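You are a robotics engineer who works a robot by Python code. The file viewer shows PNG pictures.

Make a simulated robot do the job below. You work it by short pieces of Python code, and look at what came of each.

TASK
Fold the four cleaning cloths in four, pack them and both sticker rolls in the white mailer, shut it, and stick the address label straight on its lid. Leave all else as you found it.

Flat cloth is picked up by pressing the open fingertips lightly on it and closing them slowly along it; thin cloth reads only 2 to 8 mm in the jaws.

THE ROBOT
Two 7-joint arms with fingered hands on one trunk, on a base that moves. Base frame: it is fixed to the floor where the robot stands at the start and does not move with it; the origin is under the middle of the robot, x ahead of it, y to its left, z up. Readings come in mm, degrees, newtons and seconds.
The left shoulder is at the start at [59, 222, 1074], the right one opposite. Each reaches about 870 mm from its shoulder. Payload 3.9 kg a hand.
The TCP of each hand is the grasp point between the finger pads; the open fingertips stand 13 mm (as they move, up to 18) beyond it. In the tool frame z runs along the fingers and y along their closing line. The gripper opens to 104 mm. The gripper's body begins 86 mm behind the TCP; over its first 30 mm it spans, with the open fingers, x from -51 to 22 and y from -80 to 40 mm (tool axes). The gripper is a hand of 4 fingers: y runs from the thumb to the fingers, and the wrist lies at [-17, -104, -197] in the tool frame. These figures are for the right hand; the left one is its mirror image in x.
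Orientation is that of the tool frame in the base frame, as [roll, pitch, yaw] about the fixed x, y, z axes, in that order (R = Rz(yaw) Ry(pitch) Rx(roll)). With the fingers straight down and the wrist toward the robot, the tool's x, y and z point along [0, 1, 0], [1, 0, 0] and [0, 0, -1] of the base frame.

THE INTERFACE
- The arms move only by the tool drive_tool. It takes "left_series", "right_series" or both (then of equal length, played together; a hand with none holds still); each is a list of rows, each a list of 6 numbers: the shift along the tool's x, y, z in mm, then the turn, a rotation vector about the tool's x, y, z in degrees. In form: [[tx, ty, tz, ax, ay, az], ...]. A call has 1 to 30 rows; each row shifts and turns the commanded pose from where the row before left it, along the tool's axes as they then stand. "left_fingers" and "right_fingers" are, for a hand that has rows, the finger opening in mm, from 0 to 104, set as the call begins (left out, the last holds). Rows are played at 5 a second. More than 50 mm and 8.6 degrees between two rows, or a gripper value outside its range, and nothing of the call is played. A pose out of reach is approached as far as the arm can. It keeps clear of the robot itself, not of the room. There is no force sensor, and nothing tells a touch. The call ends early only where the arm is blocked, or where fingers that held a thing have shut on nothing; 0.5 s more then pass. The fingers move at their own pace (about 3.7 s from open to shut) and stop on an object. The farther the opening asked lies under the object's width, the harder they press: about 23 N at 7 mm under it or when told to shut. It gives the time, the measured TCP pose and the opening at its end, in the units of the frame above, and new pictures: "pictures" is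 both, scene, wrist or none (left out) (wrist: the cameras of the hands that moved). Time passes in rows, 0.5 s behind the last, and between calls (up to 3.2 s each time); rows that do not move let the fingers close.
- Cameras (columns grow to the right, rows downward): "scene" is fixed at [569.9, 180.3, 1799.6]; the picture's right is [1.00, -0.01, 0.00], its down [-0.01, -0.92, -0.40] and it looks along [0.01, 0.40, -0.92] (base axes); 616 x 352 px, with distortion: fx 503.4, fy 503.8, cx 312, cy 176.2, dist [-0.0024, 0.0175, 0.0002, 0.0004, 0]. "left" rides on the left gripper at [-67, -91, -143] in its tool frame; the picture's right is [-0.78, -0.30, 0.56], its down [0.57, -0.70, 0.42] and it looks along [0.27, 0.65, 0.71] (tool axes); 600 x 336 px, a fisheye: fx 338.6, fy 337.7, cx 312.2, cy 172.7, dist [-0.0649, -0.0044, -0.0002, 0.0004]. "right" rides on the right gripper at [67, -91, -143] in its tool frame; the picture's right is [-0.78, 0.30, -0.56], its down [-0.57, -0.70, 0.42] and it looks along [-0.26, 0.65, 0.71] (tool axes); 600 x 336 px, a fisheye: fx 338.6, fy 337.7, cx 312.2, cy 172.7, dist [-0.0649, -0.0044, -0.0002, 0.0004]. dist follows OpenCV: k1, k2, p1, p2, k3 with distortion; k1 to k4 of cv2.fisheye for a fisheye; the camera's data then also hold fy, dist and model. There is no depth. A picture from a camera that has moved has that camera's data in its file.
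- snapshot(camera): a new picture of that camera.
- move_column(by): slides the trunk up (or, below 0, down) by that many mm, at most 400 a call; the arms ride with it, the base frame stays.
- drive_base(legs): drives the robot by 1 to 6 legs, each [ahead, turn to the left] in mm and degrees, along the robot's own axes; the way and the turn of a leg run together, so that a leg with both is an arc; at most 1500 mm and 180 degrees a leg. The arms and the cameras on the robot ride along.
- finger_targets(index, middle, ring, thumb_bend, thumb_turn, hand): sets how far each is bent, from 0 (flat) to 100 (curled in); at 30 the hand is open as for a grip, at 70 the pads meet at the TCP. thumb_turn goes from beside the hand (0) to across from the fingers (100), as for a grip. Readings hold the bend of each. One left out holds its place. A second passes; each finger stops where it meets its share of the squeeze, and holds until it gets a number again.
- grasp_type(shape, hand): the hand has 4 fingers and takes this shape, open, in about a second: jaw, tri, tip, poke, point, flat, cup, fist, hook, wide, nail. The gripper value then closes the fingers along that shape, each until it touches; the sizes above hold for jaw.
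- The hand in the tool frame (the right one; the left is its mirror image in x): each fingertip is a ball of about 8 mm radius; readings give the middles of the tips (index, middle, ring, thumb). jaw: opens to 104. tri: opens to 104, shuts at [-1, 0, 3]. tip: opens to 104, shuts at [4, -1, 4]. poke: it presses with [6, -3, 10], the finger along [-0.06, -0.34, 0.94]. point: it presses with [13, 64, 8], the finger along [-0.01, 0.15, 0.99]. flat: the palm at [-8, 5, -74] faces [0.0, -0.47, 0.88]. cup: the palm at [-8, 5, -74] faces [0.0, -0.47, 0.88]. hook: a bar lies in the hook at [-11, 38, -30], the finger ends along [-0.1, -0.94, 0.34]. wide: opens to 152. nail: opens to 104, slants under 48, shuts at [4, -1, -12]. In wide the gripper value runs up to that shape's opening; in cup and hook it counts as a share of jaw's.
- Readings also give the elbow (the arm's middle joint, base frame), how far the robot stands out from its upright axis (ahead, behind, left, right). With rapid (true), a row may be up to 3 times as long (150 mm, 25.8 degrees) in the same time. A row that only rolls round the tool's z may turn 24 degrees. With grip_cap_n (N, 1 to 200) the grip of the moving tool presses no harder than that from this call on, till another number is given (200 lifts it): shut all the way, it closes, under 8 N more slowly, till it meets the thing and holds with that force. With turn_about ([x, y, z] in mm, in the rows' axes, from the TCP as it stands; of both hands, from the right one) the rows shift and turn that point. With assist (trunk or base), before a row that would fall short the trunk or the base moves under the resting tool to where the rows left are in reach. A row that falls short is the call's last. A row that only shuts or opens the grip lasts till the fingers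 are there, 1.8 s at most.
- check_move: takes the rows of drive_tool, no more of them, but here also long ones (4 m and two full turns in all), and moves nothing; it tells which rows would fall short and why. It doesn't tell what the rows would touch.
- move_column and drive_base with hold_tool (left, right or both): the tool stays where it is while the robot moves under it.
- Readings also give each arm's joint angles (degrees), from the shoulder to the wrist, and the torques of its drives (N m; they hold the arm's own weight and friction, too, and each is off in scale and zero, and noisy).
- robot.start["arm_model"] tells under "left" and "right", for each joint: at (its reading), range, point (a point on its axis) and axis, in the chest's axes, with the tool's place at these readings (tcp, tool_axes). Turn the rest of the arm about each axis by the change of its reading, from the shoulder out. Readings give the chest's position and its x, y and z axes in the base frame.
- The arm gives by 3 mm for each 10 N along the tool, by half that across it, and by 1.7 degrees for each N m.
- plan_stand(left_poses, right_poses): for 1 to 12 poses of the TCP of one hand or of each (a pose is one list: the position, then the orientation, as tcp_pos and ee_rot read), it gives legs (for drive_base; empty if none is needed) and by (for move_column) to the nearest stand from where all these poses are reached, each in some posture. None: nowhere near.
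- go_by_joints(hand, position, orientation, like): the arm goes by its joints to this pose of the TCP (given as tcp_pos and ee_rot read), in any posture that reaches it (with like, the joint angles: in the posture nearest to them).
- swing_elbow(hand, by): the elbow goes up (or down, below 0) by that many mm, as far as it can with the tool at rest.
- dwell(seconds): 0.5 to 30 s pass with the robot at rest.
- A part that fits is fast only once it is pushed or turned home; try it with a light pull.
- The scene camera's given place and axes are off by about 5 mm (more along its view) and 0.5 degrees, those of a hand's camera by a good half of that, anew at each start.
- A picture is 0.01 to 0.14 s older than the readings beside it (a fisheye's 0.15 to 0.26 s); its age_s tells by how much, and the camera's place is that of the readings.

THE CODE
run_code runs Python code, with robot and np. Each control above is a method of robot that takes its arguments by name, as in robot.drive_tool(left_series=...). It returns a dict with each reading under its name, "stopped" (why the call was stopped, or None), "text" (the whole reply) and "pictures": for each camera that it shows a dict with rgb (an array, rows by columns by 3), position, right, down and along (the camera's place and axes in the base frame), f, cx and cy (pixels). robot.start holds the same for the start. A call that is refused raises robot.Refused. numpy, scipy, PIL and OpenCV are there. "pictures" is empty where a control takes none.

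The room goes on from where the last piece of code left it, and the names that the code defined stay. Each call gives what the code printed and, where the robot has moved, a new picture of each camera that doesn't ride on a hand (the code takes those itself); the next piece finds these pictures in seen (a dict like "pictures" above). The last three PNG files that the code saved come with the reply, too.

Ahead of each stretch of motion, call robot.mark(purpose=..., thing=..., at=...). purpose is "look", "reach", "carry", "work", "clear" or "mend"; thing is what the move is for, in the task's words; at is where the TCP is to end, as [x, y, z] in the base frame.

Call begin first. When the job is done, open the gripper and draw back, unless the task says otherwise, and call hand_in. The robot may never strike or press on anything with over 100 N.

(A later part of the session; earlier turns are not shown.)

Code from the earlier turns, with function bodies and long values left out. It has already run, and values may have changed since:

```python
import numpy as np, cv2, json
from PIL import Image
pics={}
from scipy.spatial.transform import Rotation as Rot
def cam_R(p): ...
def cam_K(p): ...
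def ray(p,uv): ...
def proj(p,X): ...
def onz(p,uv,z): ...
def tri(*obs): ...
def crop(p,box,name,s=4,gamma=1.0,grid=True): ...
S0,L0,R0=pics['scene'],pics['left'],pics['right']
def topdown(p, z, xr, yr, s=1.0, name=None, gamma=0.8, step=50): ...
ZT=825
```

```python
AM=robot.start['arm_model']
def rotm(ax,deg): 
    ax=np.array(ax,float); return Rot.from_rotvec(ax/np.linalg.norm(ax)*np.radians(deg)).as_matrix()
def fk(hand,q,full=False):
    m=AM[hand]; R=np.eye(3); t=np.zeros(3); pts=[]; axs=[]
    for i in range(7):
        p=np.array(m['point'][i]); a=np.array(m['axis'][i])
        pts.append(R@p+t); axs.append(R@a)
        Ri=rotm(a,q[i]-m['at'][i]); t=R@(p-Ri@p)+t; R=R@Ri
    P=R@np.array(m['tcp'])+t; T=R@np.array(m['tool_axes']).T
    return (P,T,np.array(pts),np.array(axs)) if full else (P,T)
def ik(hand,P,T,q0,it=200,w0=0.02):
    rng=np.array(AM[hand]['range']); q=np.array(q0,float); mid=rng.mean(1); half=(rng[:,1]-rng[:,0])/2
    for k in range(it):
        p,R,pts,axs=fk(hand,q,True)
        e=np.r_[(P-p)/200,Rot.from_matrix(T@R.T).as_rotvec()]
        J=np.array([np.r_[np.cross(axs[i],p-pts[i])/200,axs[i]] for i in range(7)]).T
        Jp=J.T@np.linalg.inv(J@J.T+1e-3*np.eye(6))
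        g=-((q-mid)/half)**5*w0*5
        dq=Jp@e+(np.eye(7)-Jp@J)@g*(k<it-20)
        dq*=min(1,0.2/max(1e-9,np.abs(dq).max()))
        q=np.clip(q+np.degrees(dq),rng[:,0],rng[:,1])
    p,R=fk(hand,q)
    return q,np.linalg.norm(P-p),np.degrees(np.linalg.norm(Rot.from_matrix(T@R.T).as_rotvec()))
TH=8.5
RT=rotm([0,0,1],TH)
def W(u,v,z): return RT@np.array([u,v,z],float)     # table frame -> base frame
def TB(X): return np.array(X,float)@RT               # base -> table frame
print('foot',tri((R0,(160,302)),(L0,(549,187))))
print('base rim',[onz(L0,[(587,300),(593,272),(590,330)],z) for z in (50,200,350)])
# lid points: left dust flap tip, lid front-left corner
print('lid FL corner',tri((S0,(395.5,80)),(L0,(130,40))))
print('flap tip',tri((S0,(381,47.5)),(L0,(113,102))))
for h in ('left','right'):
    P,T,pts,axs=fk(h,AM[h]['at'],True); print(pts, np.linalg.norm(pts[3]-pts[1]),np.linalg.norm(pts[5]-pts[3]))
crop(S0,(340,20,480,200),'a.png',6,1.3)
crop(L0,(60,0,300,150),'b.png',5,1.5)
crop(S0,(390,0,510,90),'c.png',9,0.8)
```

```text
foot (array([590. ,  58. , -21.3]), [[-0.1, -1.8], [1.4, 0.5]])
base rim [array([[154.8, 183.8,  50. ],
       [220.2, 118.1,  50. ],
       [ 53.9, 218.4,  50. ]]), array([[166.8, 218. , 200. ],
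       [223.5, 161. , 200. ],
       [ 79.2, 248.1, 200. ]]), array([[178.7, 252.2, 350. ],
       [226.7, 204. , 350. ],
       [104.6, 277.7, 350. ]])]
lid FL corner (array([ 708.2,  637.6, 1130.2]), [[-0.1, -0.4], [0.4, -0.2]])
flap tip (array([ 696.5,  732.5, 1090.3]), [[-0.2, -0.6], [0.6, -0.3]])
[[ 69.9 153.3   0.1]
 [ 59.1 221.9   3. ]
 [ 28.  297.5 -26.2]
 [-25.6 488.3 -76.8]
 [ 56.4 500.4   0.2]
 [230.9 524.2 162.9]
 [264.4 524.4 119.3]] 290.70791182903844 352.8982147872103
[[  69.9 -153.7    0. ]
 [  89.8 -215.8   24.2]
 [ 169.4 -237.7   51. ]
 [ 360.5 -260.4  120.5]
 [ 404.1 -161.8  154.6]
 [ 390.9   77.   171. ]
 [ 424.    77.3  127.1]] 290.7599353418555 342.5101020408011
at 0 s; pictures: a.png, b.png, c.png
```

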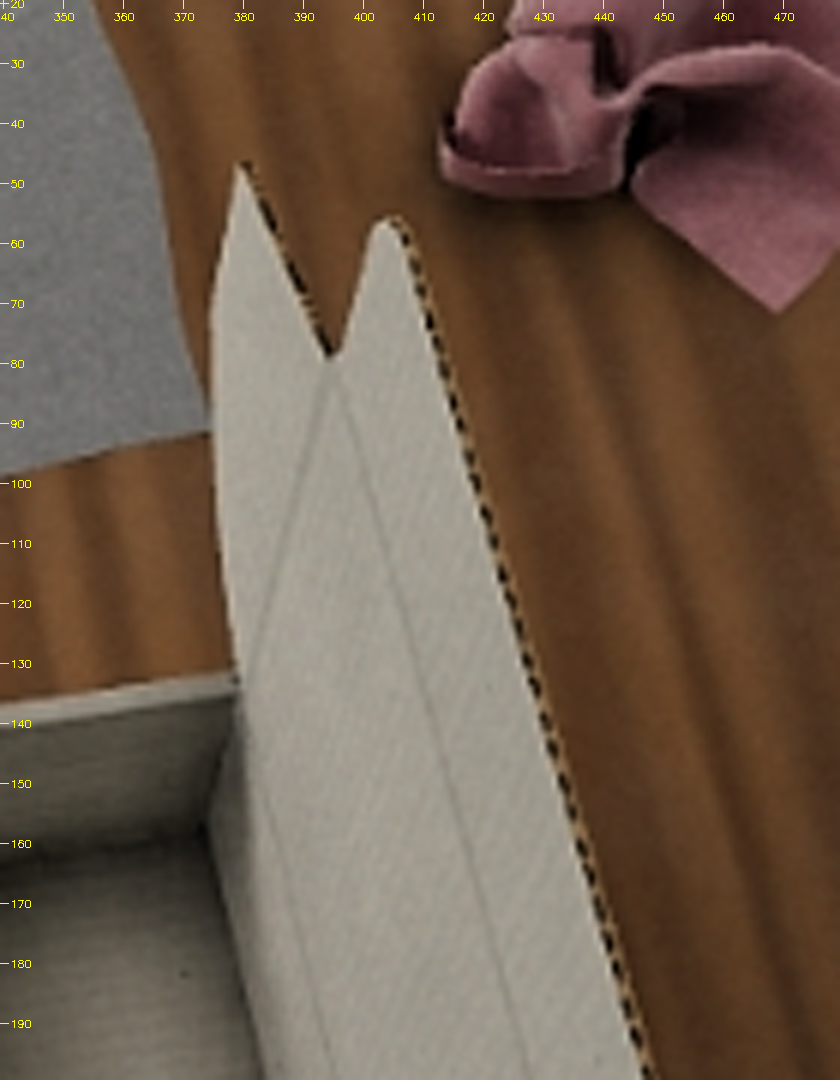

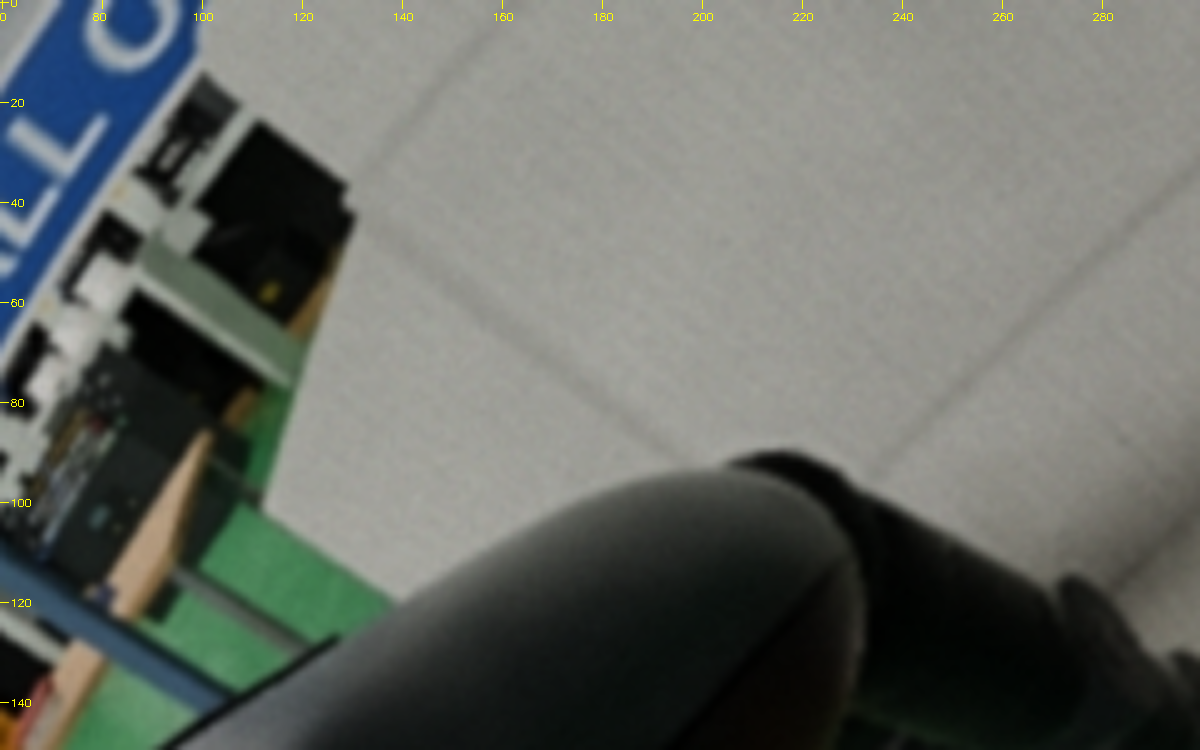

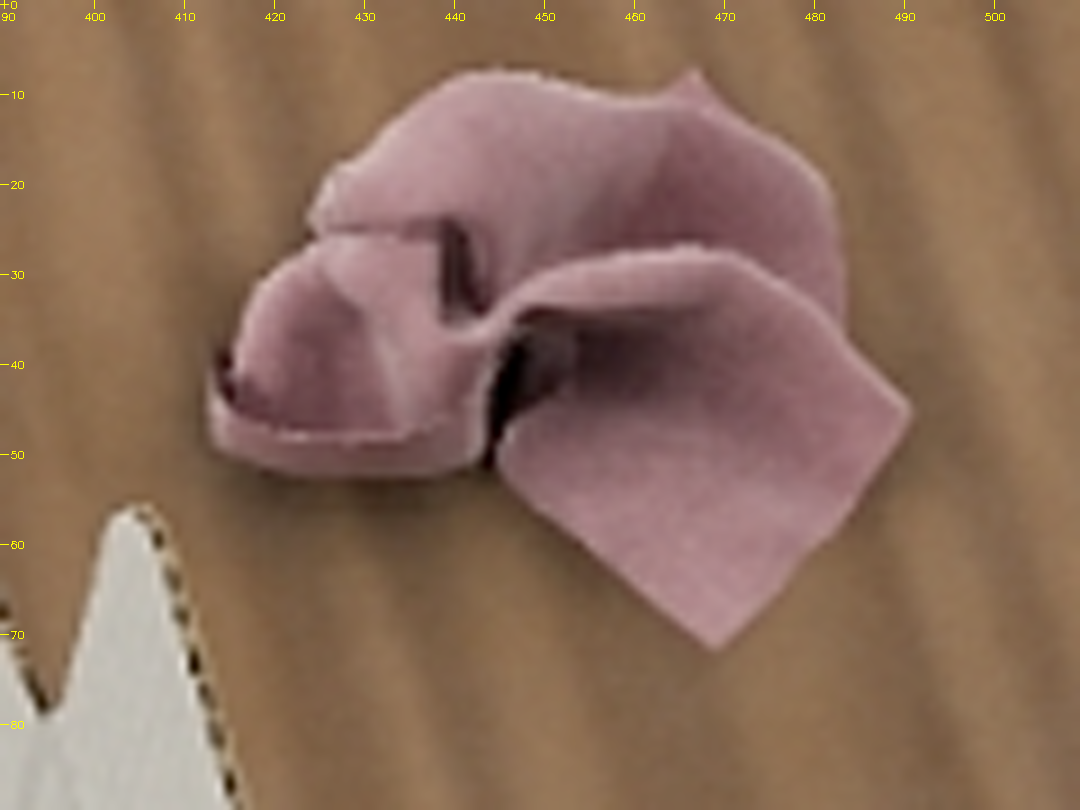

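```python
from scipy.spatial.transform import Slerp
R00=np.array([[0,1,0],[1,0,0],[0,0,-1.]]).T
def ORI(yaw=0,tilt=0,roll=0,base=None):
    # yaw from table's depth direction; tilt>0 fingers point ahead; roll>0 fingers point to the left
    b=TH if base is None else base
    return rotm([0,0,1],b+yaw)@rotm([0,1,0],-tilt)@rotm([1,0,0],roll)@R00
def rpy(R): return Rot.from_matrix(R).as_euler('xyz',degrees=True).tolist()
def meas(r,h): return np.array(r[h+'_tcp_pos'],float),Rot.from_euler('xyz',r[h+'_ee_rot'],degrees=True).as_matrix()
ST={'r':robot.start}
CMD={h:meas(robot.start,h) for h in ('left','right')}
def sync(hs=('left','right')):
    for h in hs: CMD[h]=meas(ST['r'],h)
def rows_from(start,poses):
    P,R=start; rows=[]
    for P2,R2 in poses:
        rows.append(np.r_[R.T@(P2-P),np.degrees(Rot.from_matrix(R.T@R2).as_rotvec())].tolist()); P,R=P2,R2
    return rows
def dense(start,wps,blend=25):
    # polyline through waypoints, corners rounded; returns dense poses and parameter
    Ps=[start[0]]+[np.array(w[0],float) for w in wps]; Rs=[start[1]]+[w[1] for w in wps]
    n=len(Ps)-1; N=60
    t=np.linspace(0,n,n*N+1)
    P=np.stack([np.interp(t,np.arange(n+1),np.array(Ps)[:,k]) for k in range(3)],1)
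    for i in range(1,n):
        a=Ps[i-1]-Ps[i]; b=Ps[i+1]-Ps[i]; la=np.linalg.norm(a); lb=np.linalg.norm(b)
        if la<1e-6 or lb<1e-6 or blend<=0: continue
        fa=min(0.45,blend/la); fb=min(0.45,blend/lb)
        m=(t>=i-fa)&(t<=i+fb); s=((t[m]-(i-fa))/(fa+fb))[:,None]
        P[m]=(1-s)**2*(Ps[i]+a*fa)+2*s*(1-s)*Ps[i]+s**2*(Ps[i]+b*fb)
    R=Slerp(np.arange(n+1),Rot.from_matrix(np.array(Rs)))(t)
    return t,P,R
def plan(paths,step=40,astep=7.5,blend=25,ease=True,nmin=1):
    # paths: hand -> list of (P,R); hands run in step by waypoint index. step may be a list (per leg)
    D={h:dense(CMD[h],w,blend) for h,w in paths.items()}
    t=next(iter(D.values()))[0]
    st=np.array(step,float)[np.minimum(t[:-1].astype(int),len(step)-1)] if np.ndim(step) else step
    c=np.zeros(len(t)-1)
    for h,(tt,P,R) in D.items():
        c=np.maximum(c,np.linalg.norm(np.diff(P,axis=0),axis=1)/st)
        c=np.maximum(c,np.degrees((R[:-1].inv()*R[1:]).magnitude())/astep)
    C=np.r_[0,np.cumsum(c+1e-9)]
    n=max(nmin,int(np.ceil(C[-1]+(1 if ease and C[-1]>1.5 else 0))))
    w=np.ones(n)
    if ease and n>2: w[0]=w[-1]=0.5
    s=np.cumsum(w)/w.sum()*C[-1]
    ti=np.clip(np.interp(s,C,t),0,t[-1]); out={}
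    for h,(tt,P,R) in D.items():
        Pi=np.stack([np.interp(ti,tt,P[:,k]) for k in range(3)],1); Ri=Slerp(tt,R)(ti).as_matrix()
        out[h]=list(zip(Pi,Ri))
    return out
def report(r,hs=('left','right')):
    if r.get('stopped'): print('STOPPED:',r['stopped'])
    for h in hs:
        P,R=meas(r,h); e=P-CMD[h][0]; ea=np.degrees(Rot.from_matrix(R@CMD[h][1].T).as_rotvec())
        print(h,'uvz',TB(P),'err',TB(e),'aerr',TB(ea),'gap',r[h+'_finger_gap'],'q',np.array(r[h+'_joint angles']).round(0))
    print('t',r['clock'])
def play(out,fingers=None,pictures=None,hold=0,quiet=False,**kw):
    fingers=fingers or {}
    out={h:list(v)+[v[-1] if len(v) else CMD[h]]*hold for h,v in out.items()}
    n=len(next(iter(out.values()))); r=None
    for i in range(0,n,30):
        a=dict(kw)
        for h,v in out.items():
            a[h+'_series']=rows_from(CMD[h],v[i:i+30])
            if h in fingers and i==0: a[h+'_fingers']=fingers[h]
        if pictures and i+30>=n: a['pictures']=pictures
        r=robot.drive_tool(**a); ST['r']=r
        for h,v in out.items(): CMD[h]=v[i:i+30][-1]
        if r['stopped']:
            print(r['text'][:600]); break
    if not quiet or r['stopped']: report(r,list(out))
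    return r
def check(out):
    a={}
    for h,v in out.items():
        idx=np.unique(np.linspace(0,len(v)-1,min(len(v),30)).round().astype(int))
        a[h+'_series']=rows_from(CMD[h],[v[i] for i in idx])
    r=robot.check_move(**a); return r['text']
def go(paths,fingers=None,pictures=None,hold=0,step=40,astep=7.5,blend=25,ease=True,nmin=1,**kw):
    return play(plan(paths,step,astep,blend,ease,nmin),fingers,pictures,hold,**kw)
def snap(c):
    return robot.snapshot(camera=c)['pictures'][c]
def save(p,name,s=2,gamma=0.85):
    return crop(p,(0,0,p['rgb'].shape[1],p['rgb'].shape[0]),name,s,gamma)
qL=np.array(AM['left']['at']); qR=np.array(AM['right']['at'])
for zs in (1150,1250,1330):
  for (x,y,yaw,tilt) in [(320,110,0,0),(320,110,-45,0),(320,110,-90,0),(580,110,0,0),(580,110,-45,0),(580,110,-90,0),(580,110,0,-30),(430,190,-20,0)]:
    q,e,ea=ik('left',np.array([x,y,835-zs]),ORI(yaw,tilt,0,base=0),[20,50,0,90,90,-50,0])
    print(zs,(x,y,yaw,tilt),q.round(0),round(e),round(ea),fk('left',q,True)[2][3])
```

```text
1150 (320, 110, 0, 0) [-35.   8. -49. 144. -36. -81.  25.] 15 2 [ -88.3  226.1 -247.4]
1150 (320, 110, -45, 0) [-31.   6. -30. 144.   8. -89. -24.] 58 8 [ -61.4  230.5 -261.4]
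1150 (320, 110, -90, 0) [ -2.  58. -24. 144.  71. -72. -32.] 24 3 [  89.2  462.5 -163.1]
1150 (580, 110, 0, 0) [ 38.  47. -55. 113.  24. -76.  68.] 0 0 [ 257.1  398.5 -146.5]
1150 (580, 110, -45, 0) [ 36.  52. -46. 110.  56. -57.  10.] 0 0 [ 246.   418.5 -133.4]
1150 (580, 110, -90, 0) [ 47.  47. -45.  91.  94. -70. -50.] 0 0 [ 290.9  390.1 -109.6]
1150 (580, 110, 0, -30) [ 71.  49. -77.  94.  76. -75.  60.] 0 0 [337.  365.7 -25.9]
1150 (430, 190, -20, 0) [ -5.  62. -27. 142.  26. -65.  39.] 0 0 [  75.8  471.5 -150.1]
1250 (320, 110, 0, 0) [-23.  35. -52. 134. -28. -71.  58.] 0 0 [ -32.3  366.6 -232.5]
1250 (320, 110, -45, 0) [-11.  61. -50. 140.  10. -48.  25.] 0 0 [  42.6  463.5 -160.7]
1250 (320, 110, -90, 0) [ -1.  58. -39. 136.  62. -60. -39.] 0 0 [  86.5  457.6 -170.4]
1250 (580, 110, 0, 0) [ 22.  32. -47.  99.   7. -68.  57.] 0 0 [ 205.4  346.4 -228.3]
1250 (580, 110, -45, 0) [ 28.  42. -46.  99.  47. -51.   2.] 0 0 [ 223.9  386.  -189.5]
1250 (580, 110, -90, 0) [ 41.  38. -45.  80.  86. -67. -60.] 0 0 [ 280.7  359.2 -158.1]
1250 (580, 110, 0, -30) [ 56.  40. -72.  83.  63. -72.  56.] 0 0 [ 324.   343.5 -105.7]
1250 (430, 190, -20, 0) [ -8.  54. -36. 128.  14. -53.  36.] 0 0 [  56.5  445.6 -186.1]
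1330 (320, 110, 0, 0) [-19.  38. -55. 120. -30. -61.  70.] 0 0 [ -11.9  377.6 -232.9]
1330 (320, 110, -45, 0) [-14.  51. -52. 125.   6. -40.  19.] 0 0 [  23.7  432.2 -196.5]
1330 (320, 110, -90, 0) [ -1.  52. -46. 123.  59. -53. -47.] 0 0 [  86.7  439.  -193.5]
1330 (580, 110, 0, 0) [ 18.  24. -46.  85.  -0. -57.  55.] 0 0 [ 186.1  313.6 -252.2]
1330 (580, 110, -45, 0) [ 24.  33. -46.  86.  44. -44.  -6.] 0 0 [ 213.8  352.8 -219.8]
1330 (580, 110, -90, 0) [ 38.  28. -43.  65.  82. -64. -70.] 0 0 [ 278.5  318.5 -187.4]
1330 (580, 110, 0, -30) [ 47.  29. -65.  69.  52. -68.  49.] 0 0 [ 305.   305.4 -163.8]
1330 (430, 190, -20, 0) [-10.  44. -38. 115.   8. -45.  31.] 0 0 [  42.2  409.2 -221.3]
at 0 s; pictures: none, as the robot has not moved
```

```python
robot.mark(purpose="reach",thing="cleaning cloths",at=[430,190,1200])
r=robot.move_column(by=230); ST['r']=r; sync(); print(r['chest position'])
out=plan({'left':[(np.array([420,190,1190.]),ORI(0,15,0,base=0))],'right':[(np.array([420,-190,1190.]),ORI(0,15,0,base=0))]},step=48)
print(check(out))
r=play(out)
print(r['left_elbow'],r['right_elbow'],r['stands out'],r['chest position'])
L1,R1=snap('left'),snap('right')
save(L1,'a.png'); save(R1,'b.png')
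```

```text
[0.7, 0.2, 1300.0]
left hand would fall short: row 3, 4, 5, 6, 7, 8, 9 (row 3: joint 1, 4 at its end (1 is at the shoulder); short by 10.0 mm and 0.0 degrees; another posture of the arm reaches the last pose; with assist the robot looks for a place from which the rows are in reach)
right hand would fall short: row 8, 9 (row 8: joint 4 at its end (1 is at the shoulder); short by 14.0 mm and 1.0 degrees; another posture of the arm reaches the last pose; with assist the robot looks for a place from which the rows are in reach)
left fingertips at the last pose, as now bent (base frame): [[477.0, 178.0, 1203.0], [478.0, 201.0, 1203.0], [477.0, 225.0, 1207.0], [362.0, 190.0, 1174.0]]
right fingertips at the last pose, as now bent (base frame): [[477.0, -178.0, 1203.0], [478.0, -201.0, 1203.0], [477.0, -225.0, 1207.0], [362.0, -190.0, 1174.0]]
left uvz [ 419.5  360.4 1246.6] err [-24.  234.5  56.6] aerr [ 1.7 10.5 -0.1] gap 103.8 q [-66.  69.  86. 144.  95. -66.  23.]
right uvz [ 467.4  -63.6 1249.1] err [ 80.1 186.4  59.1] aerr [ 1.7 10.1 -0.2] gap 103.7 q [  97.   55.  -62.  114. -110.   93. -101.]
t 5.8
[-89.9, 473.0, 1322.9] [332.9, -351.9, 1408.0] [550.0, 240.0, 540.0, 420.0] [-0.2, 0.2, 1299.3]
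at 6 s; pictures: scene, a.png, b.png
```

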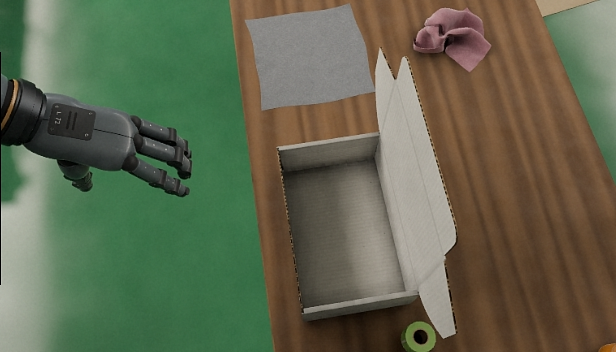

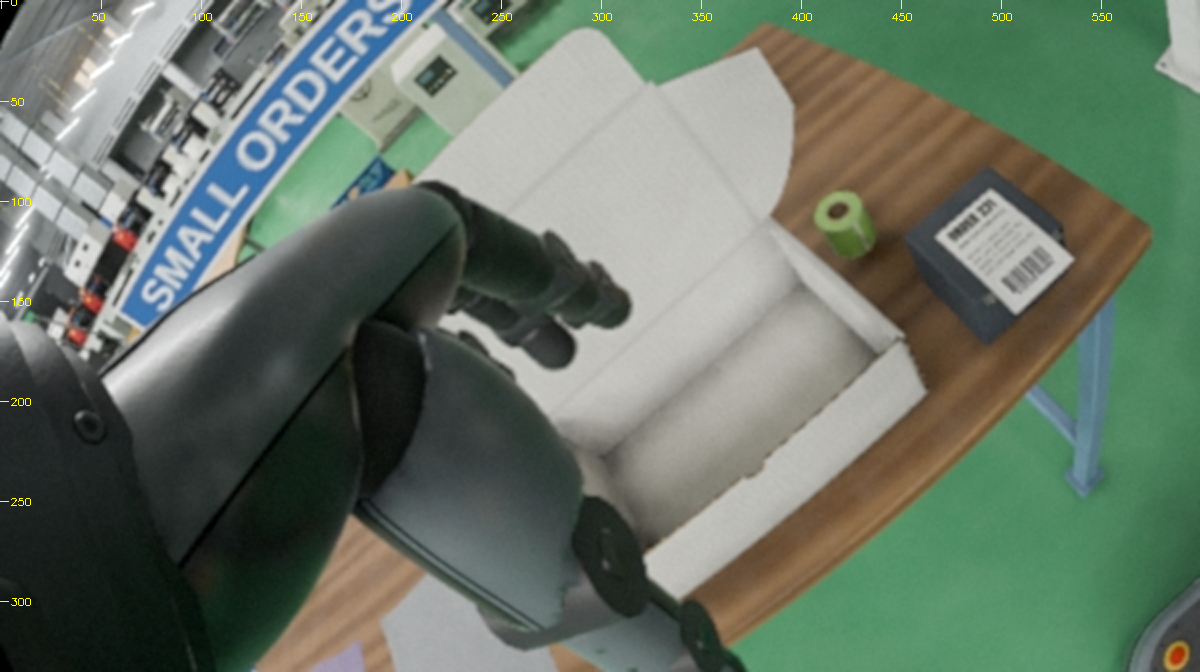

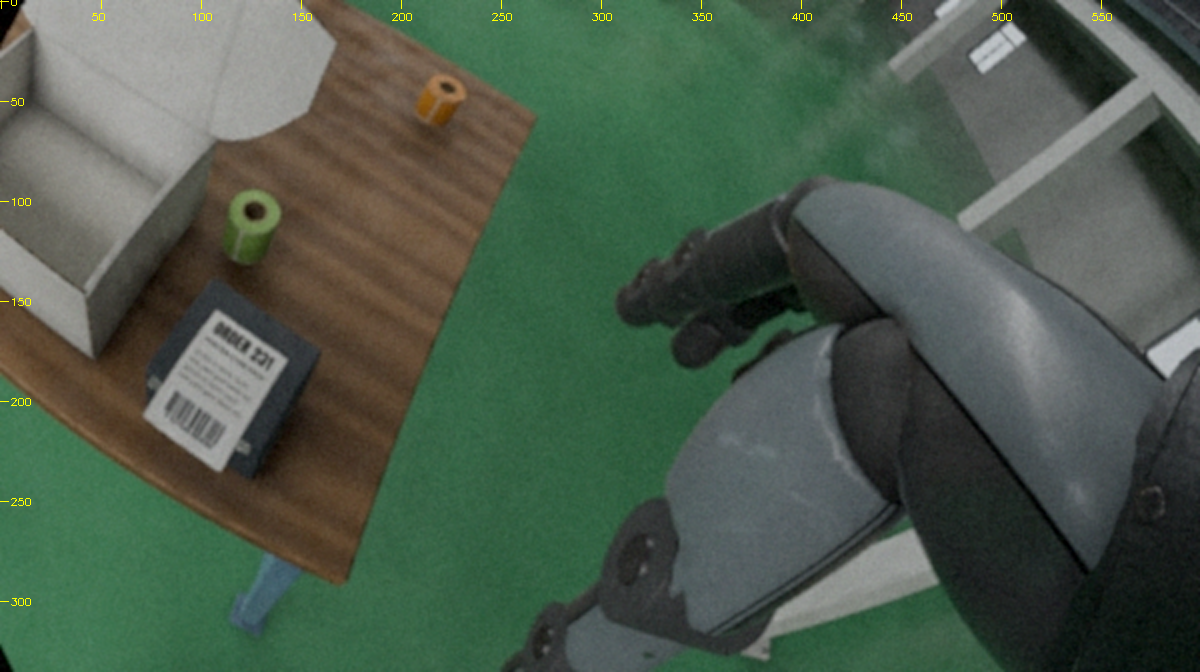

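```python
print(r['text'])
ch=np.array(r['chest position'])
for h,s in (('left',1),('right',-1)):
    print(h,'fk check',fk(h,r[h+'_joint angles'])[0]+ch, r[h+'_tcp_pos'])
    for q0 in ([20,50,-40,100,10,-50,40],[20,50,40,100,-10,-50,-40],[20,50,-40,100,10,50,40]):
        q,e,ea=ik(h,np.array([430,190*s,1100])-ch,ORI(0,15,0,base=0),q0)
        print(h,q.round(0),round(e),round(ea),fk(h,q,True)[2][3])
```

```text
clock: 5.8
left_tcp_pos: [361.6, 418.4, 1246.6]
left_ee_rot: [175.6, -0.1, 89.9]
left_finger_gap: 103.8
left_shape: jaw
left_bend: [30.0, 30.0, 30.0, 30.0, 98.0]
left_fingertips: [[-11.9, 58.2, 2.7], [10.9, 60.0, 4.7], [35.6, 60.0, 0.4], [0.2, -59.6, 1.5]]
left_joint angles: [-66.5, 69.1, 85.9, 143.5, 94.8, -66.0, 22.9]
left_joint torques: [0.9, 3.28, 6.78, -1.08, -1.13, 0.82, 0.09]
left_elbow: [-89.9, 473.0, 1322.9]
left hand out of reach, approached as far as the arm can: row 3 (row 3: joint 1, 4 at its end (1 is at the shoulder); short by 10.0 mm and 0.0 degrees)
right_tcp_pos: [471.7, 6.2, 1249.1]
right_ee_rot: [175.2, -0.2, 89.8]
right_finger_gap: 103.7
right_shape: jaw
right_bend: [30.0, 30.0, 30.0, 30.0, 98.0]
right_fingertips: [[12.5, 59.3, 3.1], [-11.1, 60.7, 4.3], [-35.3, 59.2, 0.1], [0.0, -60.0, 1.1]]
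right_joint angles: [96.6, 54.6, -61.5, 114.4, -109.6, 93.1, -100.8]
right_joint torques: [11.88, 3.5, 8.2, -2.67, -0.19, -0.19, -0.01]
right_elbow: [332.9, -351.9, 1408.0]
left joints allow a turn about the tool's z of: [140.0, 0.0]
right joints allow a turn about the tool's z of: [310.0, -50.0]
trunk travel left (down, up): [-753.0, 187.0]
robot x, y, heading: [2.0, -2.3, 0.3]
stands out: [550.0, 240.0, 540.0, 420.0]
chest position: [-0.2, 0.2, 1299.3]
chest axes: [[1.0, -0.0001, 0.0002], [0.0001, 1.0, 0.0001], [-0.0002, -0.0001, 1.0]]
left fk check [ 361.3  418.3 1246.3] [361.6, 418.4, 1246.6]
left [-12.  -8. -23. 144. -21. -89.   2.] 39 6 [  37.6  170.3 -284. ]
left [-12.  -8. -23. 144. -21. -89.   2.] 39 6 [  37.6  169.9 -284. ]
left [-12.  -8. -23. 144. -21. -89.   2.] 39 6 [  37.6  170.2 -284. ]
right fk check [ 471.7    6.1 1248.4] [471.7, 6.2, 1249.1]
right [-12.  -8. -23. 144. -21. -89.   2.] 39 6 [  37.8 -170.6 -284.1]
right [-12.  -8. -23. 144. -21. -89.   2.] 39 6 [  37.8 -170.3 -284. ]
right [-12.  -8. -23. 144. -21. -89.   2.] 39 6 [  37.8 -170.5 -284.1]
at 6 s; pictures: none, as the robot has not moved
```

```python
from scipy.optimize import least_squares
QN=np.array([20,45,-40,95,20,-50,25.])
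def ik2(hand,P,T,q0=QN,qn=QN,w=0.02):
    rng=np.array(AM[hand]['range'],float); half=(rng[:,1]-rng[:,0])/2; mid=rng.mean(1)
    def f(q):
        p,R=fk(hand,q)
        return np.r_[(p-P),200*Rot.from_matrix(R@T.T).as_rotvec(),w*(q-qn),1.5*((q-mid)/half)**6]
    s=least_squares(f,np.clip(q0,rng[:,0]+1.1,rng[:,1]-1.1),bounds=(rng[:,0]+1,rng[:,1]-1))
    p,R=fk(hand,s.x)
    return s.x,np.linalg.norm(p-P),np.degrees(np.linalg.norm(Rot.from_matrix(R@T.T).as_rotvec()))
def fell(r): return bool(r['stopped']) or 'out of reach' in r['text']
def play(out,fingers=None,pictures=None,hold=0,quiet=False,gate=True,**kw):
    fingers=fingers or {}
    if gate and len(next(iter(out.values()))):
        tx=check(out)
        if 'fall short' in tx and 'would fall short' in tx:
            print(tx); raise RuntimeError('not played: falls short')
    out={h:list(v)+[v[-1] if len(v) else CMD[h]]*hold for h,v in out.items()}
    n=len(next(iter(out.values()))); r=None
    for i in range(0,n,30):
        a=dict(kw)
        for h,v in out.items():
            a[h+'_series']=rows_from(CMD[h],v[i:i+30])
            if h in fingers and i==0: a[h+'_fingers']=fingers[h]
        if pictures and i+30>=n: a['pictures']=pictures
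        r=robot.drive_tool(**a); ST['r']=r
        for h,v in out.items(): CMD[h]=v[i:i+30][-1]
        if fell(r):
            report(r,list(out)); print([l for l in r['text'].split('\n') if 'reach' in l or 'stop' in l or 'block' in l]); sync(list(out)); raise RuntimeError('stopped: '+str(r['stopped']))
    if not quiet: report(r,list(out))
    return r
sync()
tg={}
for h,s in (('left',1),('right',-1)):
    P=np.array([570,170*s,1290.]); T=ORI(0,20,0,base=0)
    q,e,ea=ik2(h,P-ch,T); print(h,q.round(0),e,ea,fk(h,q,True)[2][3]); tg[h]=(P,T,q)
```

```text
left [ 46.  54. -22. 132.  36. -96.  55.] 0.013069297846485705 0.00294687145519618 [273.7 422.5 -84.3]
right [ 46.  54. -22. 132.  36. -96.  55.] 0.013061319846346548 0.0029495037298825 [ 273.9 -422.7  -84.4]
at 6 s; pictures: none, as the robot has not moved
```

```python
robot.mark(purpose="reach",thing="cleaning cloths",at=[570,170,1290])
for h in ('right','left'):
    P,T,q=tg[h]
    r=robot.go_by_joints(hand=h,position=P.tolist(),orientation=rpy(T),like=q.tolist()); ST['r']=r; CMD[h]=(P,T); report(r,[h])
print(r['stands out'])
L2,R2=snap('left'),snap('right')
r=robot.drive_base(legs=[[0,82]]); ST['r']=r; sync(); print(r['robot x, y, heading'],r['stopped'])
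L3,R3=snap('left'),snap('right')
save(L3,'a.png'); save(R3,'b.png')
topdown(R3,ZT,(0,1400),(500,2300),0.7,'c.png',step=100)
```

```text
right uvz [ 539.2 -251.6 1289.7] err [ 0.6  0.8 -0.3] aerr [ 0.1 -0.1 -0.2] gap 103.8 q [ 64.  82. -45. 135.  50. -76.  73.]
t 10.2
left uvz [ 589.2   83.9 1289.6] err [ 0.3  0.1 -0.4] aerr [-0.3  0.2 -0. ] gap 103.8 q [ 62.  81. -42. 135.  50. -78.  72.]
t 14.4
[640.0, 240.0, 540.0, 540.0]
[2.9, 0.4, 80.8] None
at 18 s; pictures: scene, a.png, b.png, c.png
```

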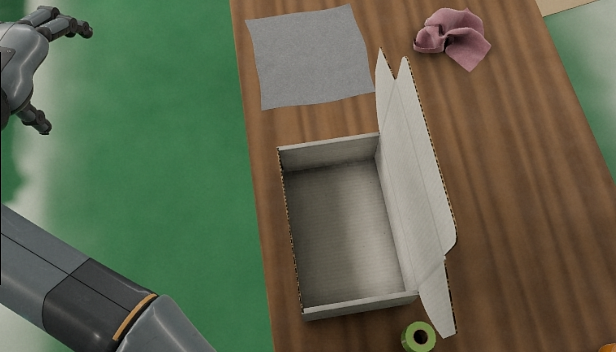

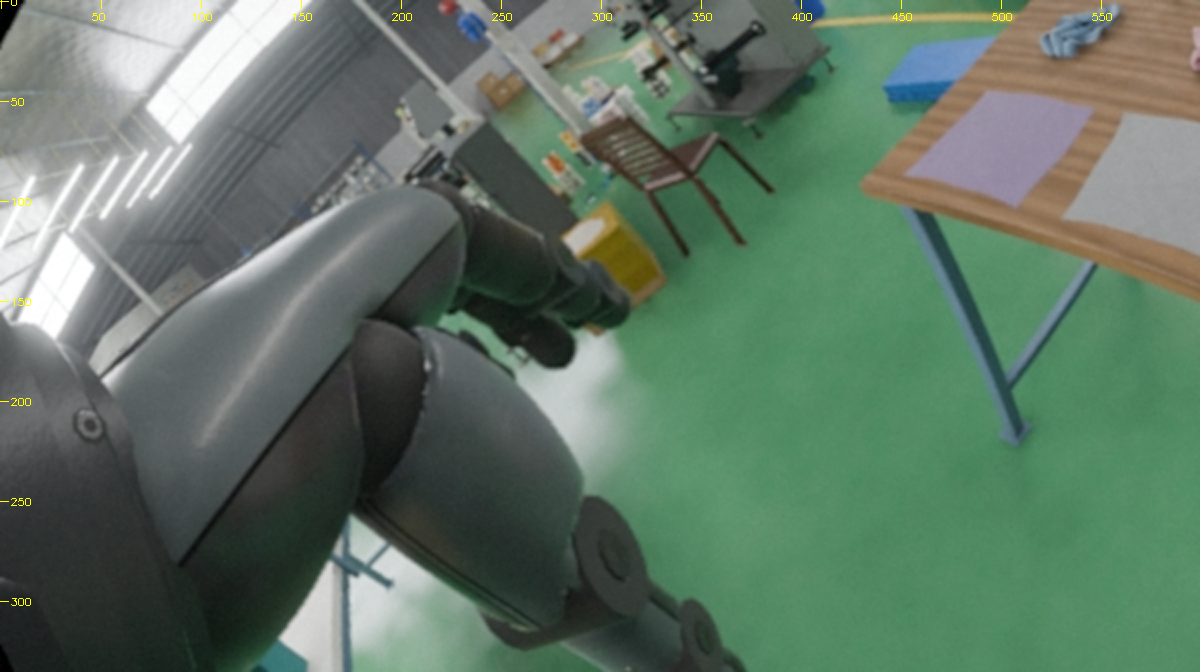

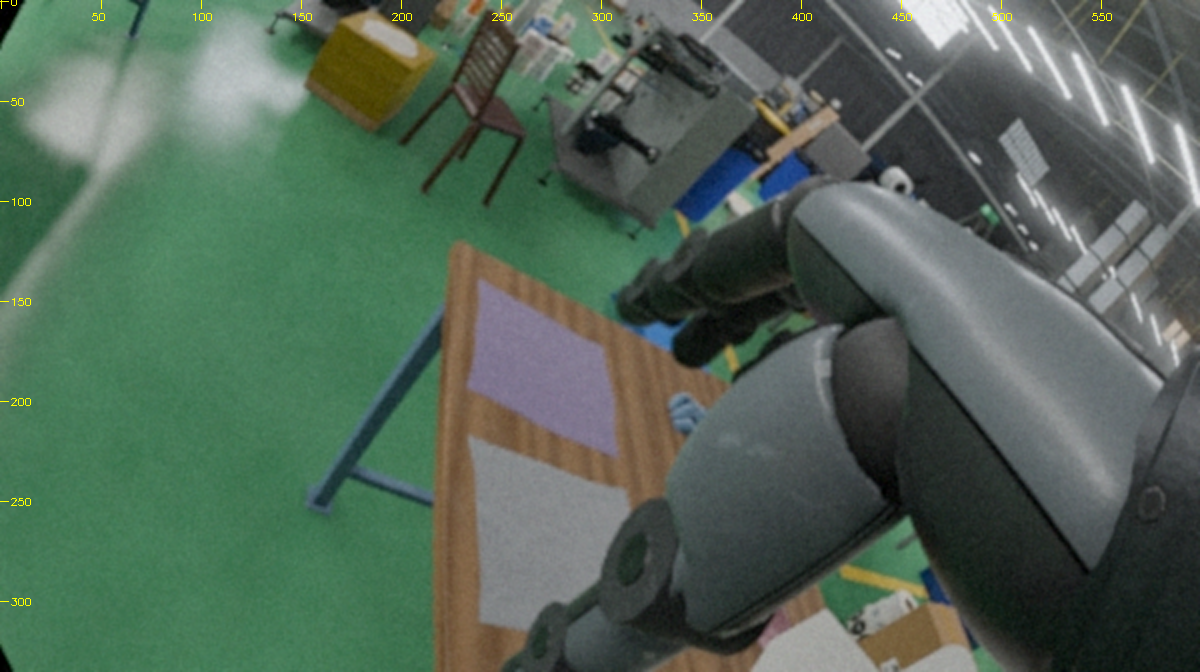

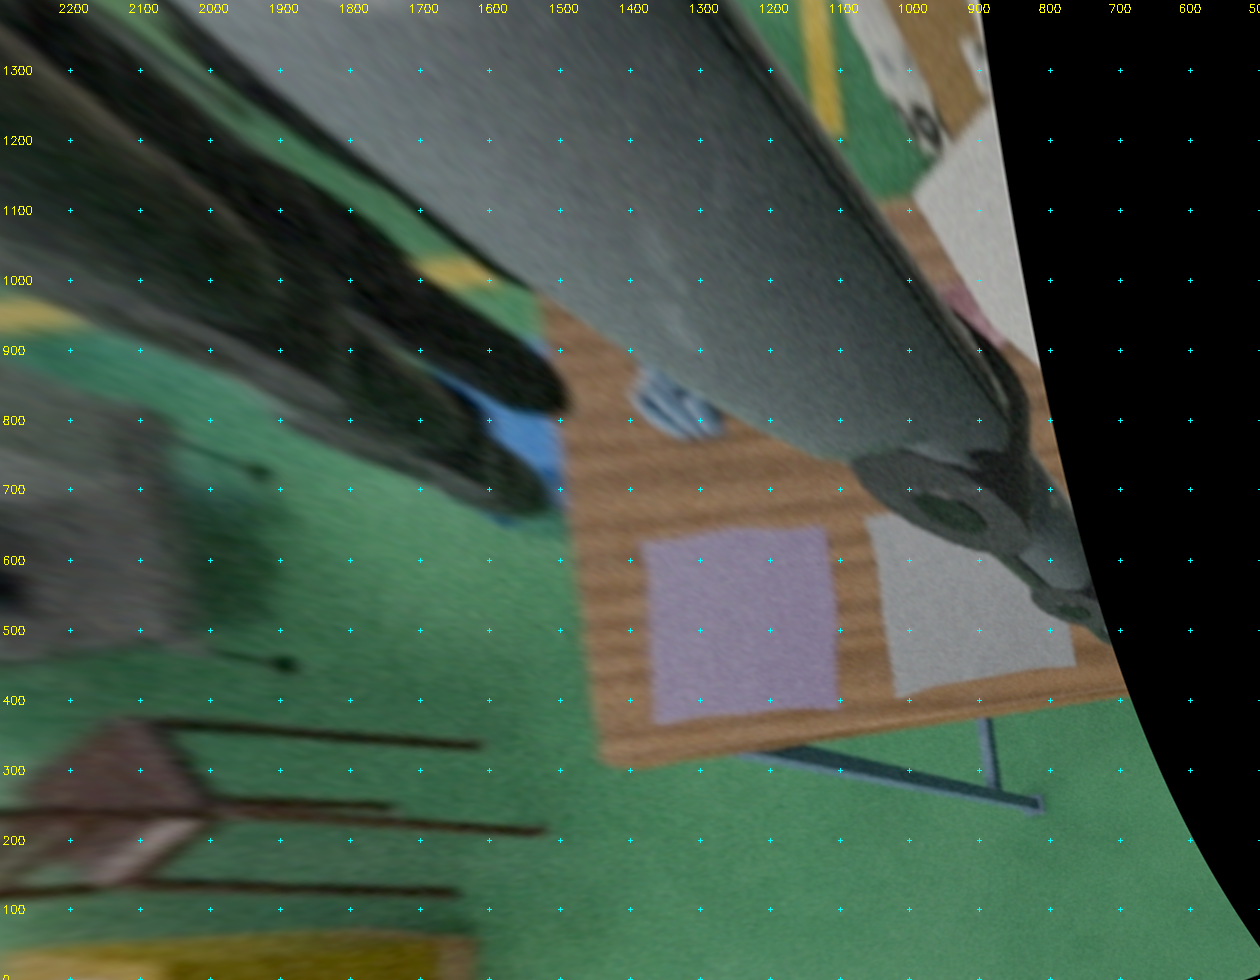

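```python
print('foot',TB(tri((L3,(508,218)),(R3,(159,251)))[0]))
print('lilac',TB(onz(R3,[(239,139),(302,173),(308.5,228),(233,193)],ZT)), TB(onz(L3,[(452,87.5),(493,45.5),(547,54),(510,103)],ZT)))
print('grey',TB(onz(S0,[(245,20),(351,4),(374,92),(262,110)],ZT)))
for a,b in [((239,139),(452,87.5)),((302,173),(493,45.5)),((308.5,228),(547,54)),((233,193),(510,103)),((234,217),(531,108.5))]:
    X,e=tri((R3,a),(L3,b)); print(TB(X),e)
print('blue',TB(onz(L3,[(519,22),(528,29),(559,5),(540,14)],ZT+10)))
def reach(h,uvz,T,stand,zs):
    P=np.array([uvz[0]-stand[0],uvz[1]-stand[1],uvz[2]-zs]); q,e,ea=ik2(h,P,rotm([0,0,1],-TH)@T); return q.round(0),round(e),round(ea)
stand=(260,990)
for zs in (1200,1300):
  for h,uvz,T in [('left',(585,935,835),ORI(0)),('left',(585,935,835),ORI(-45)),('right',(590,712,835),ORI(0)),('left',(815,940,835),ORI(0,-20)),('right',(815,712,835),ORI(0,-20)),
                ('right',(1040,740,835),ORI(0,20)),('right',(1040,740,835),ORI(0,0)),('right',(695,450,845),ORI(0)),('right',(695,310,845),ORI(-30)),('left',(1000,1190,835),ORI(0,10))]:
    print(zs,h,uvz,reach(h,uvz,T,stand,zs))
```

```text
foot [ 566.  1327.4   18. ]
lilac [[ 563.2 1294.2  825. ]
 [ 827.7 1279.6  825. ]
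 [ 808.1 1016.9  825. ]
 [ 546.9 1034.1  825. ]] [[ 570.5 1296.2  825. ]
 [ 831.4 1279.4  825. ]
 [ 815.9 1018.3  825. ]
 [ 559.1 1028.8  825. ]]
grey [[564.5 951.4 825. ]
 [829.7 958.8 825. ]
 [832.2 697.9 825. ]
 [574.5 691.9 825. ]]
[ 554.5 1270.8  840.8] [[0.2, -0.3], [0.2, 0.2]]
[ 818.7 1266.2  833.8] [[0.1, -0.0], [0.0, 0.0]]
[ 794.  1001.8  839.9] [[0.2, -0.3], [0.2, 0.3]]
[527.3 993.8 859.8] [[-0.1, 0.1], [-0.1, -0.2]]
[540.3 931.9 844.4] [[0.3, -0.3], [0.2, 0.3]]
blue [[ 997.8 1233.5  835. ]
 [ 947.6 1162.4  835. ]
 [1162.5 1093.4  835. ]
 [1072.2 1158.3  835. ]]
1200 left (585, 935, 835) (array([ -4.,   9., -70., 120., -35., -94.,  61.]), 0, 0)
1200 left (585, 935, 835) (array([  8.,  29., -67., 132.,  -0., -76.,  32.]), 0, 0)
1200 right (590, 712, 835) (array([-39., 104., -23., 143., -15., -40., 106.]), 2, 1)
1200 left (815, 940, 835) (array([ 43.,   9., -49.,  83.,  24., -92.,  59.]), 0, 0)
1200 right (815, 712, 835) (array([ 23.,  50., -31., 103.,  45., -81.,  37.]), 0, 0)
1200 right (1040, 740, 835) (array([ 36.,  28., -32.,  62.,   9., -33.,  41.]), 0, 0)
1200 right (1040, 740, 835) (array([ 52.,  27., -38.,  48.,  37., -50.,  25.]), 0, 0)
1200 right (695, 450, 845) (array([-23.,  50.,  19., 109.,  57., -58.,  -4.]), 0, 0)
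1200 right (695, 310, 845) (array([-16.,  56.,  18.,  89.,  47., -54.,  18.]), 0, 0)
1200 left (1000, 1190, 835) (array([ 36.,  29., -36.,  73.,  15., -50.,  42.]), 0, 0)
1300 left (585, 935, 835) (array([ -4.,  14., -71., 107., -35., -80.,  72.]), 0, 0)
1300 left (585, 935, 835) (array([  3.,  28., -69., 117.,  -6., -59.,  32.]), 0, 0)
1300 right (590, 712, 835) (array([-40.,  41., -21., 129.,  -5., -44.,  41.]), 0, 0)
1300 left (815, 940, 835) (array([ 38.,   5., -52.,  69.,  18., -78.,  57.]), 0, 0)
1300 right (815, 712, 835) (array([ 20.,  43., -35.,  90.,  38., -70.,  33.]), 0, 0)
1300 right (1040, 740, 835) (array([ 40.,  14., -24.,  33.,  -5., -14.,  41.]), 0, 0)
1300 right (1040, 740, 835) (array([ 64.,  20., -96.,  21.,  87., -23.,  27.]), 6, 1)
1300 right (695, 450, 845) (array([-13.,  87., -33.,  97.,  48., -10.,  37.]), 0, 0)
1300 right (695, 310, 845) (array([-13.,  61.,  -3.,  76.,  49., -34.,  26.]), 0, 0)
1300 left (1000, 1190, 835) (array([ 36.,  21., -39.,  53.,   8., -34.,  45.]), 0, 0)
at 18 s; pictures: none, as the robot has not moved
```

```python
robot.mark(purpose="reach",thing="cleaning cloths",at=W(830,990,1290).tolist())
r=robot.drive_base(legs=[[1023,6.2],[0,-78.5]]); ST['r']=r; sync(); print(r['robot x, y, heading'],r['stopped'],TB(r['chest position']),r['chest axes'])
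report(r)
L4,R4,S4=snap('left'),snap('right'),snap('scene')
def tdT(p,z,ur,vr,s=1.0,name=None,gamma=0.8,step=50):
    q=dict(p); 
    for k in ('position','right','down','along'): q[k]=TB(p[k])
    return topdown(q,z,ur,vr,s,name,gamma,step)
save(L4,'a.png'); save(R4,'b.png')
a=tdT(L4,ZT,(500,1300),(600,1420),0.8); b=tdT(R4,ZT,(500,1300),(600,1420),0.8)
Image.fromarray(np.hstack([a,b])).save('c.png')
```

```text
[108.9, 993.8, 8.0] None [ 255.8  968.3 1299.6] [[0.9906, 0.1369, -0.0001], [-0.1369, 0.9906, 0.0008], [0.0002, -0.0007, 1.0]]
left uvz [ 827.6 1132.7 1290.3] err [0. 0. 0.] aerr [0. 0. 0.] gap 103.8 q [ 62.  80. -42. 135.  50. -78.  72.]
right uvz [ 824.3  792.1 1288.9] err [0. 0. 0.] aerr [0. 0. 0.] gap 103.8 q [ 63.  82. -44. 135.  50. -77.  73.]
t 26.8
at 27 s; pictures: scene, a.png, b.png, c.png
```

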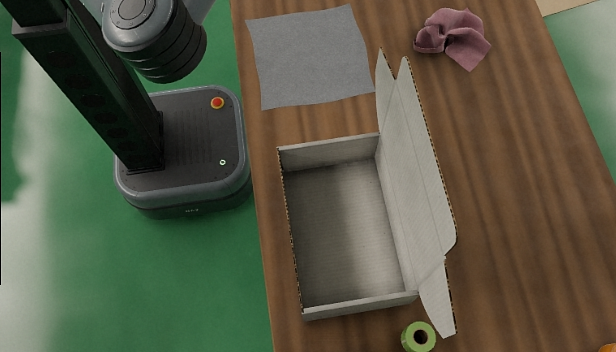

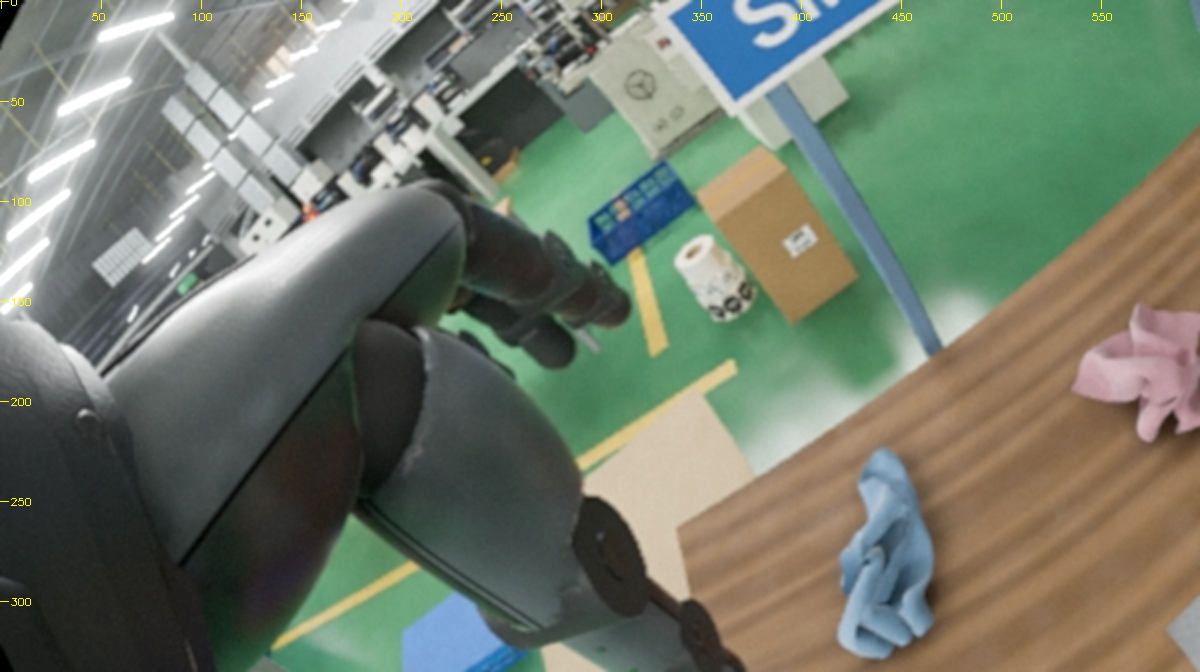

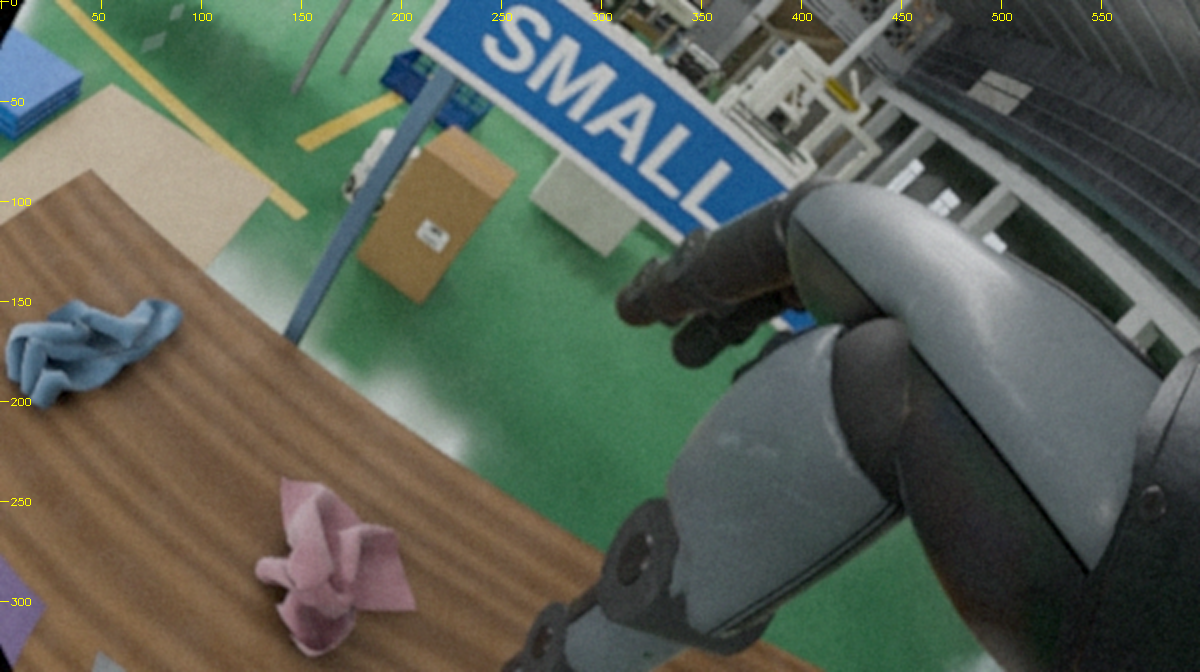

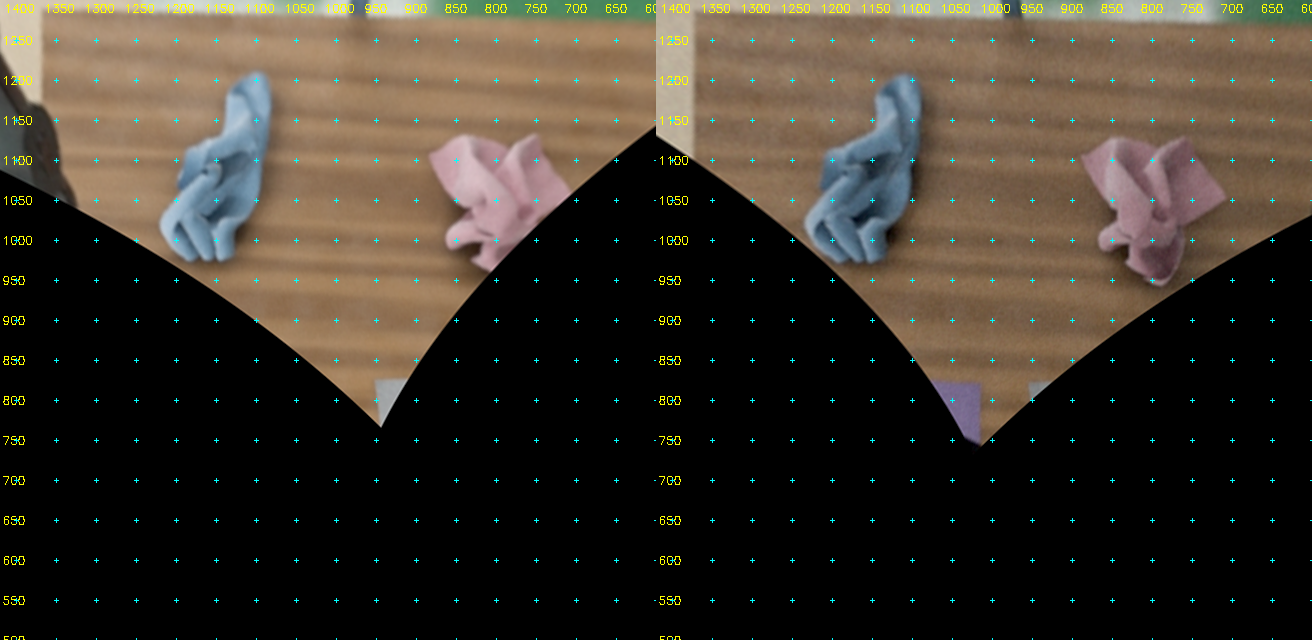

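```python
crop(L4,(405,215,485,336),'a.png',8,1.2)
crop(R4,(0,135,105,215),'b.png',9,0.8)
crop(R4,(115,228,220,336),'c.png',9,0.8)
for obs in [((L4,(536,195)),(R4,(140,238)),(S4,(467,7))),((L4,(583,315)),(R4,(47,325)),(S4,(351,4))),((R4,(208,305)),(S4,(469,71.5))),((L4,(338,263)),(R4,(46,84)))]:
    X,e=tri(*obs); print(TB(X),e)
```

```text
[1098.   889.1  838.4] [[-1.1, -0.7], [0.9, -0.8], [-2.0, 1.2]]
[822.7 954.5 830.4] [[-0.9, 0.2], [2.1, -1.1], [-2.3, 0.1]]
[1051.6  708.6  834.8] [[0.8, -2.2], [-1.9, 1.1]]
[1279.6 1361.7  834. ] [[0.0, -0.0], [-0.0, 0.0]]
at 27 s; pictures: a.png, b.png, c.png
```

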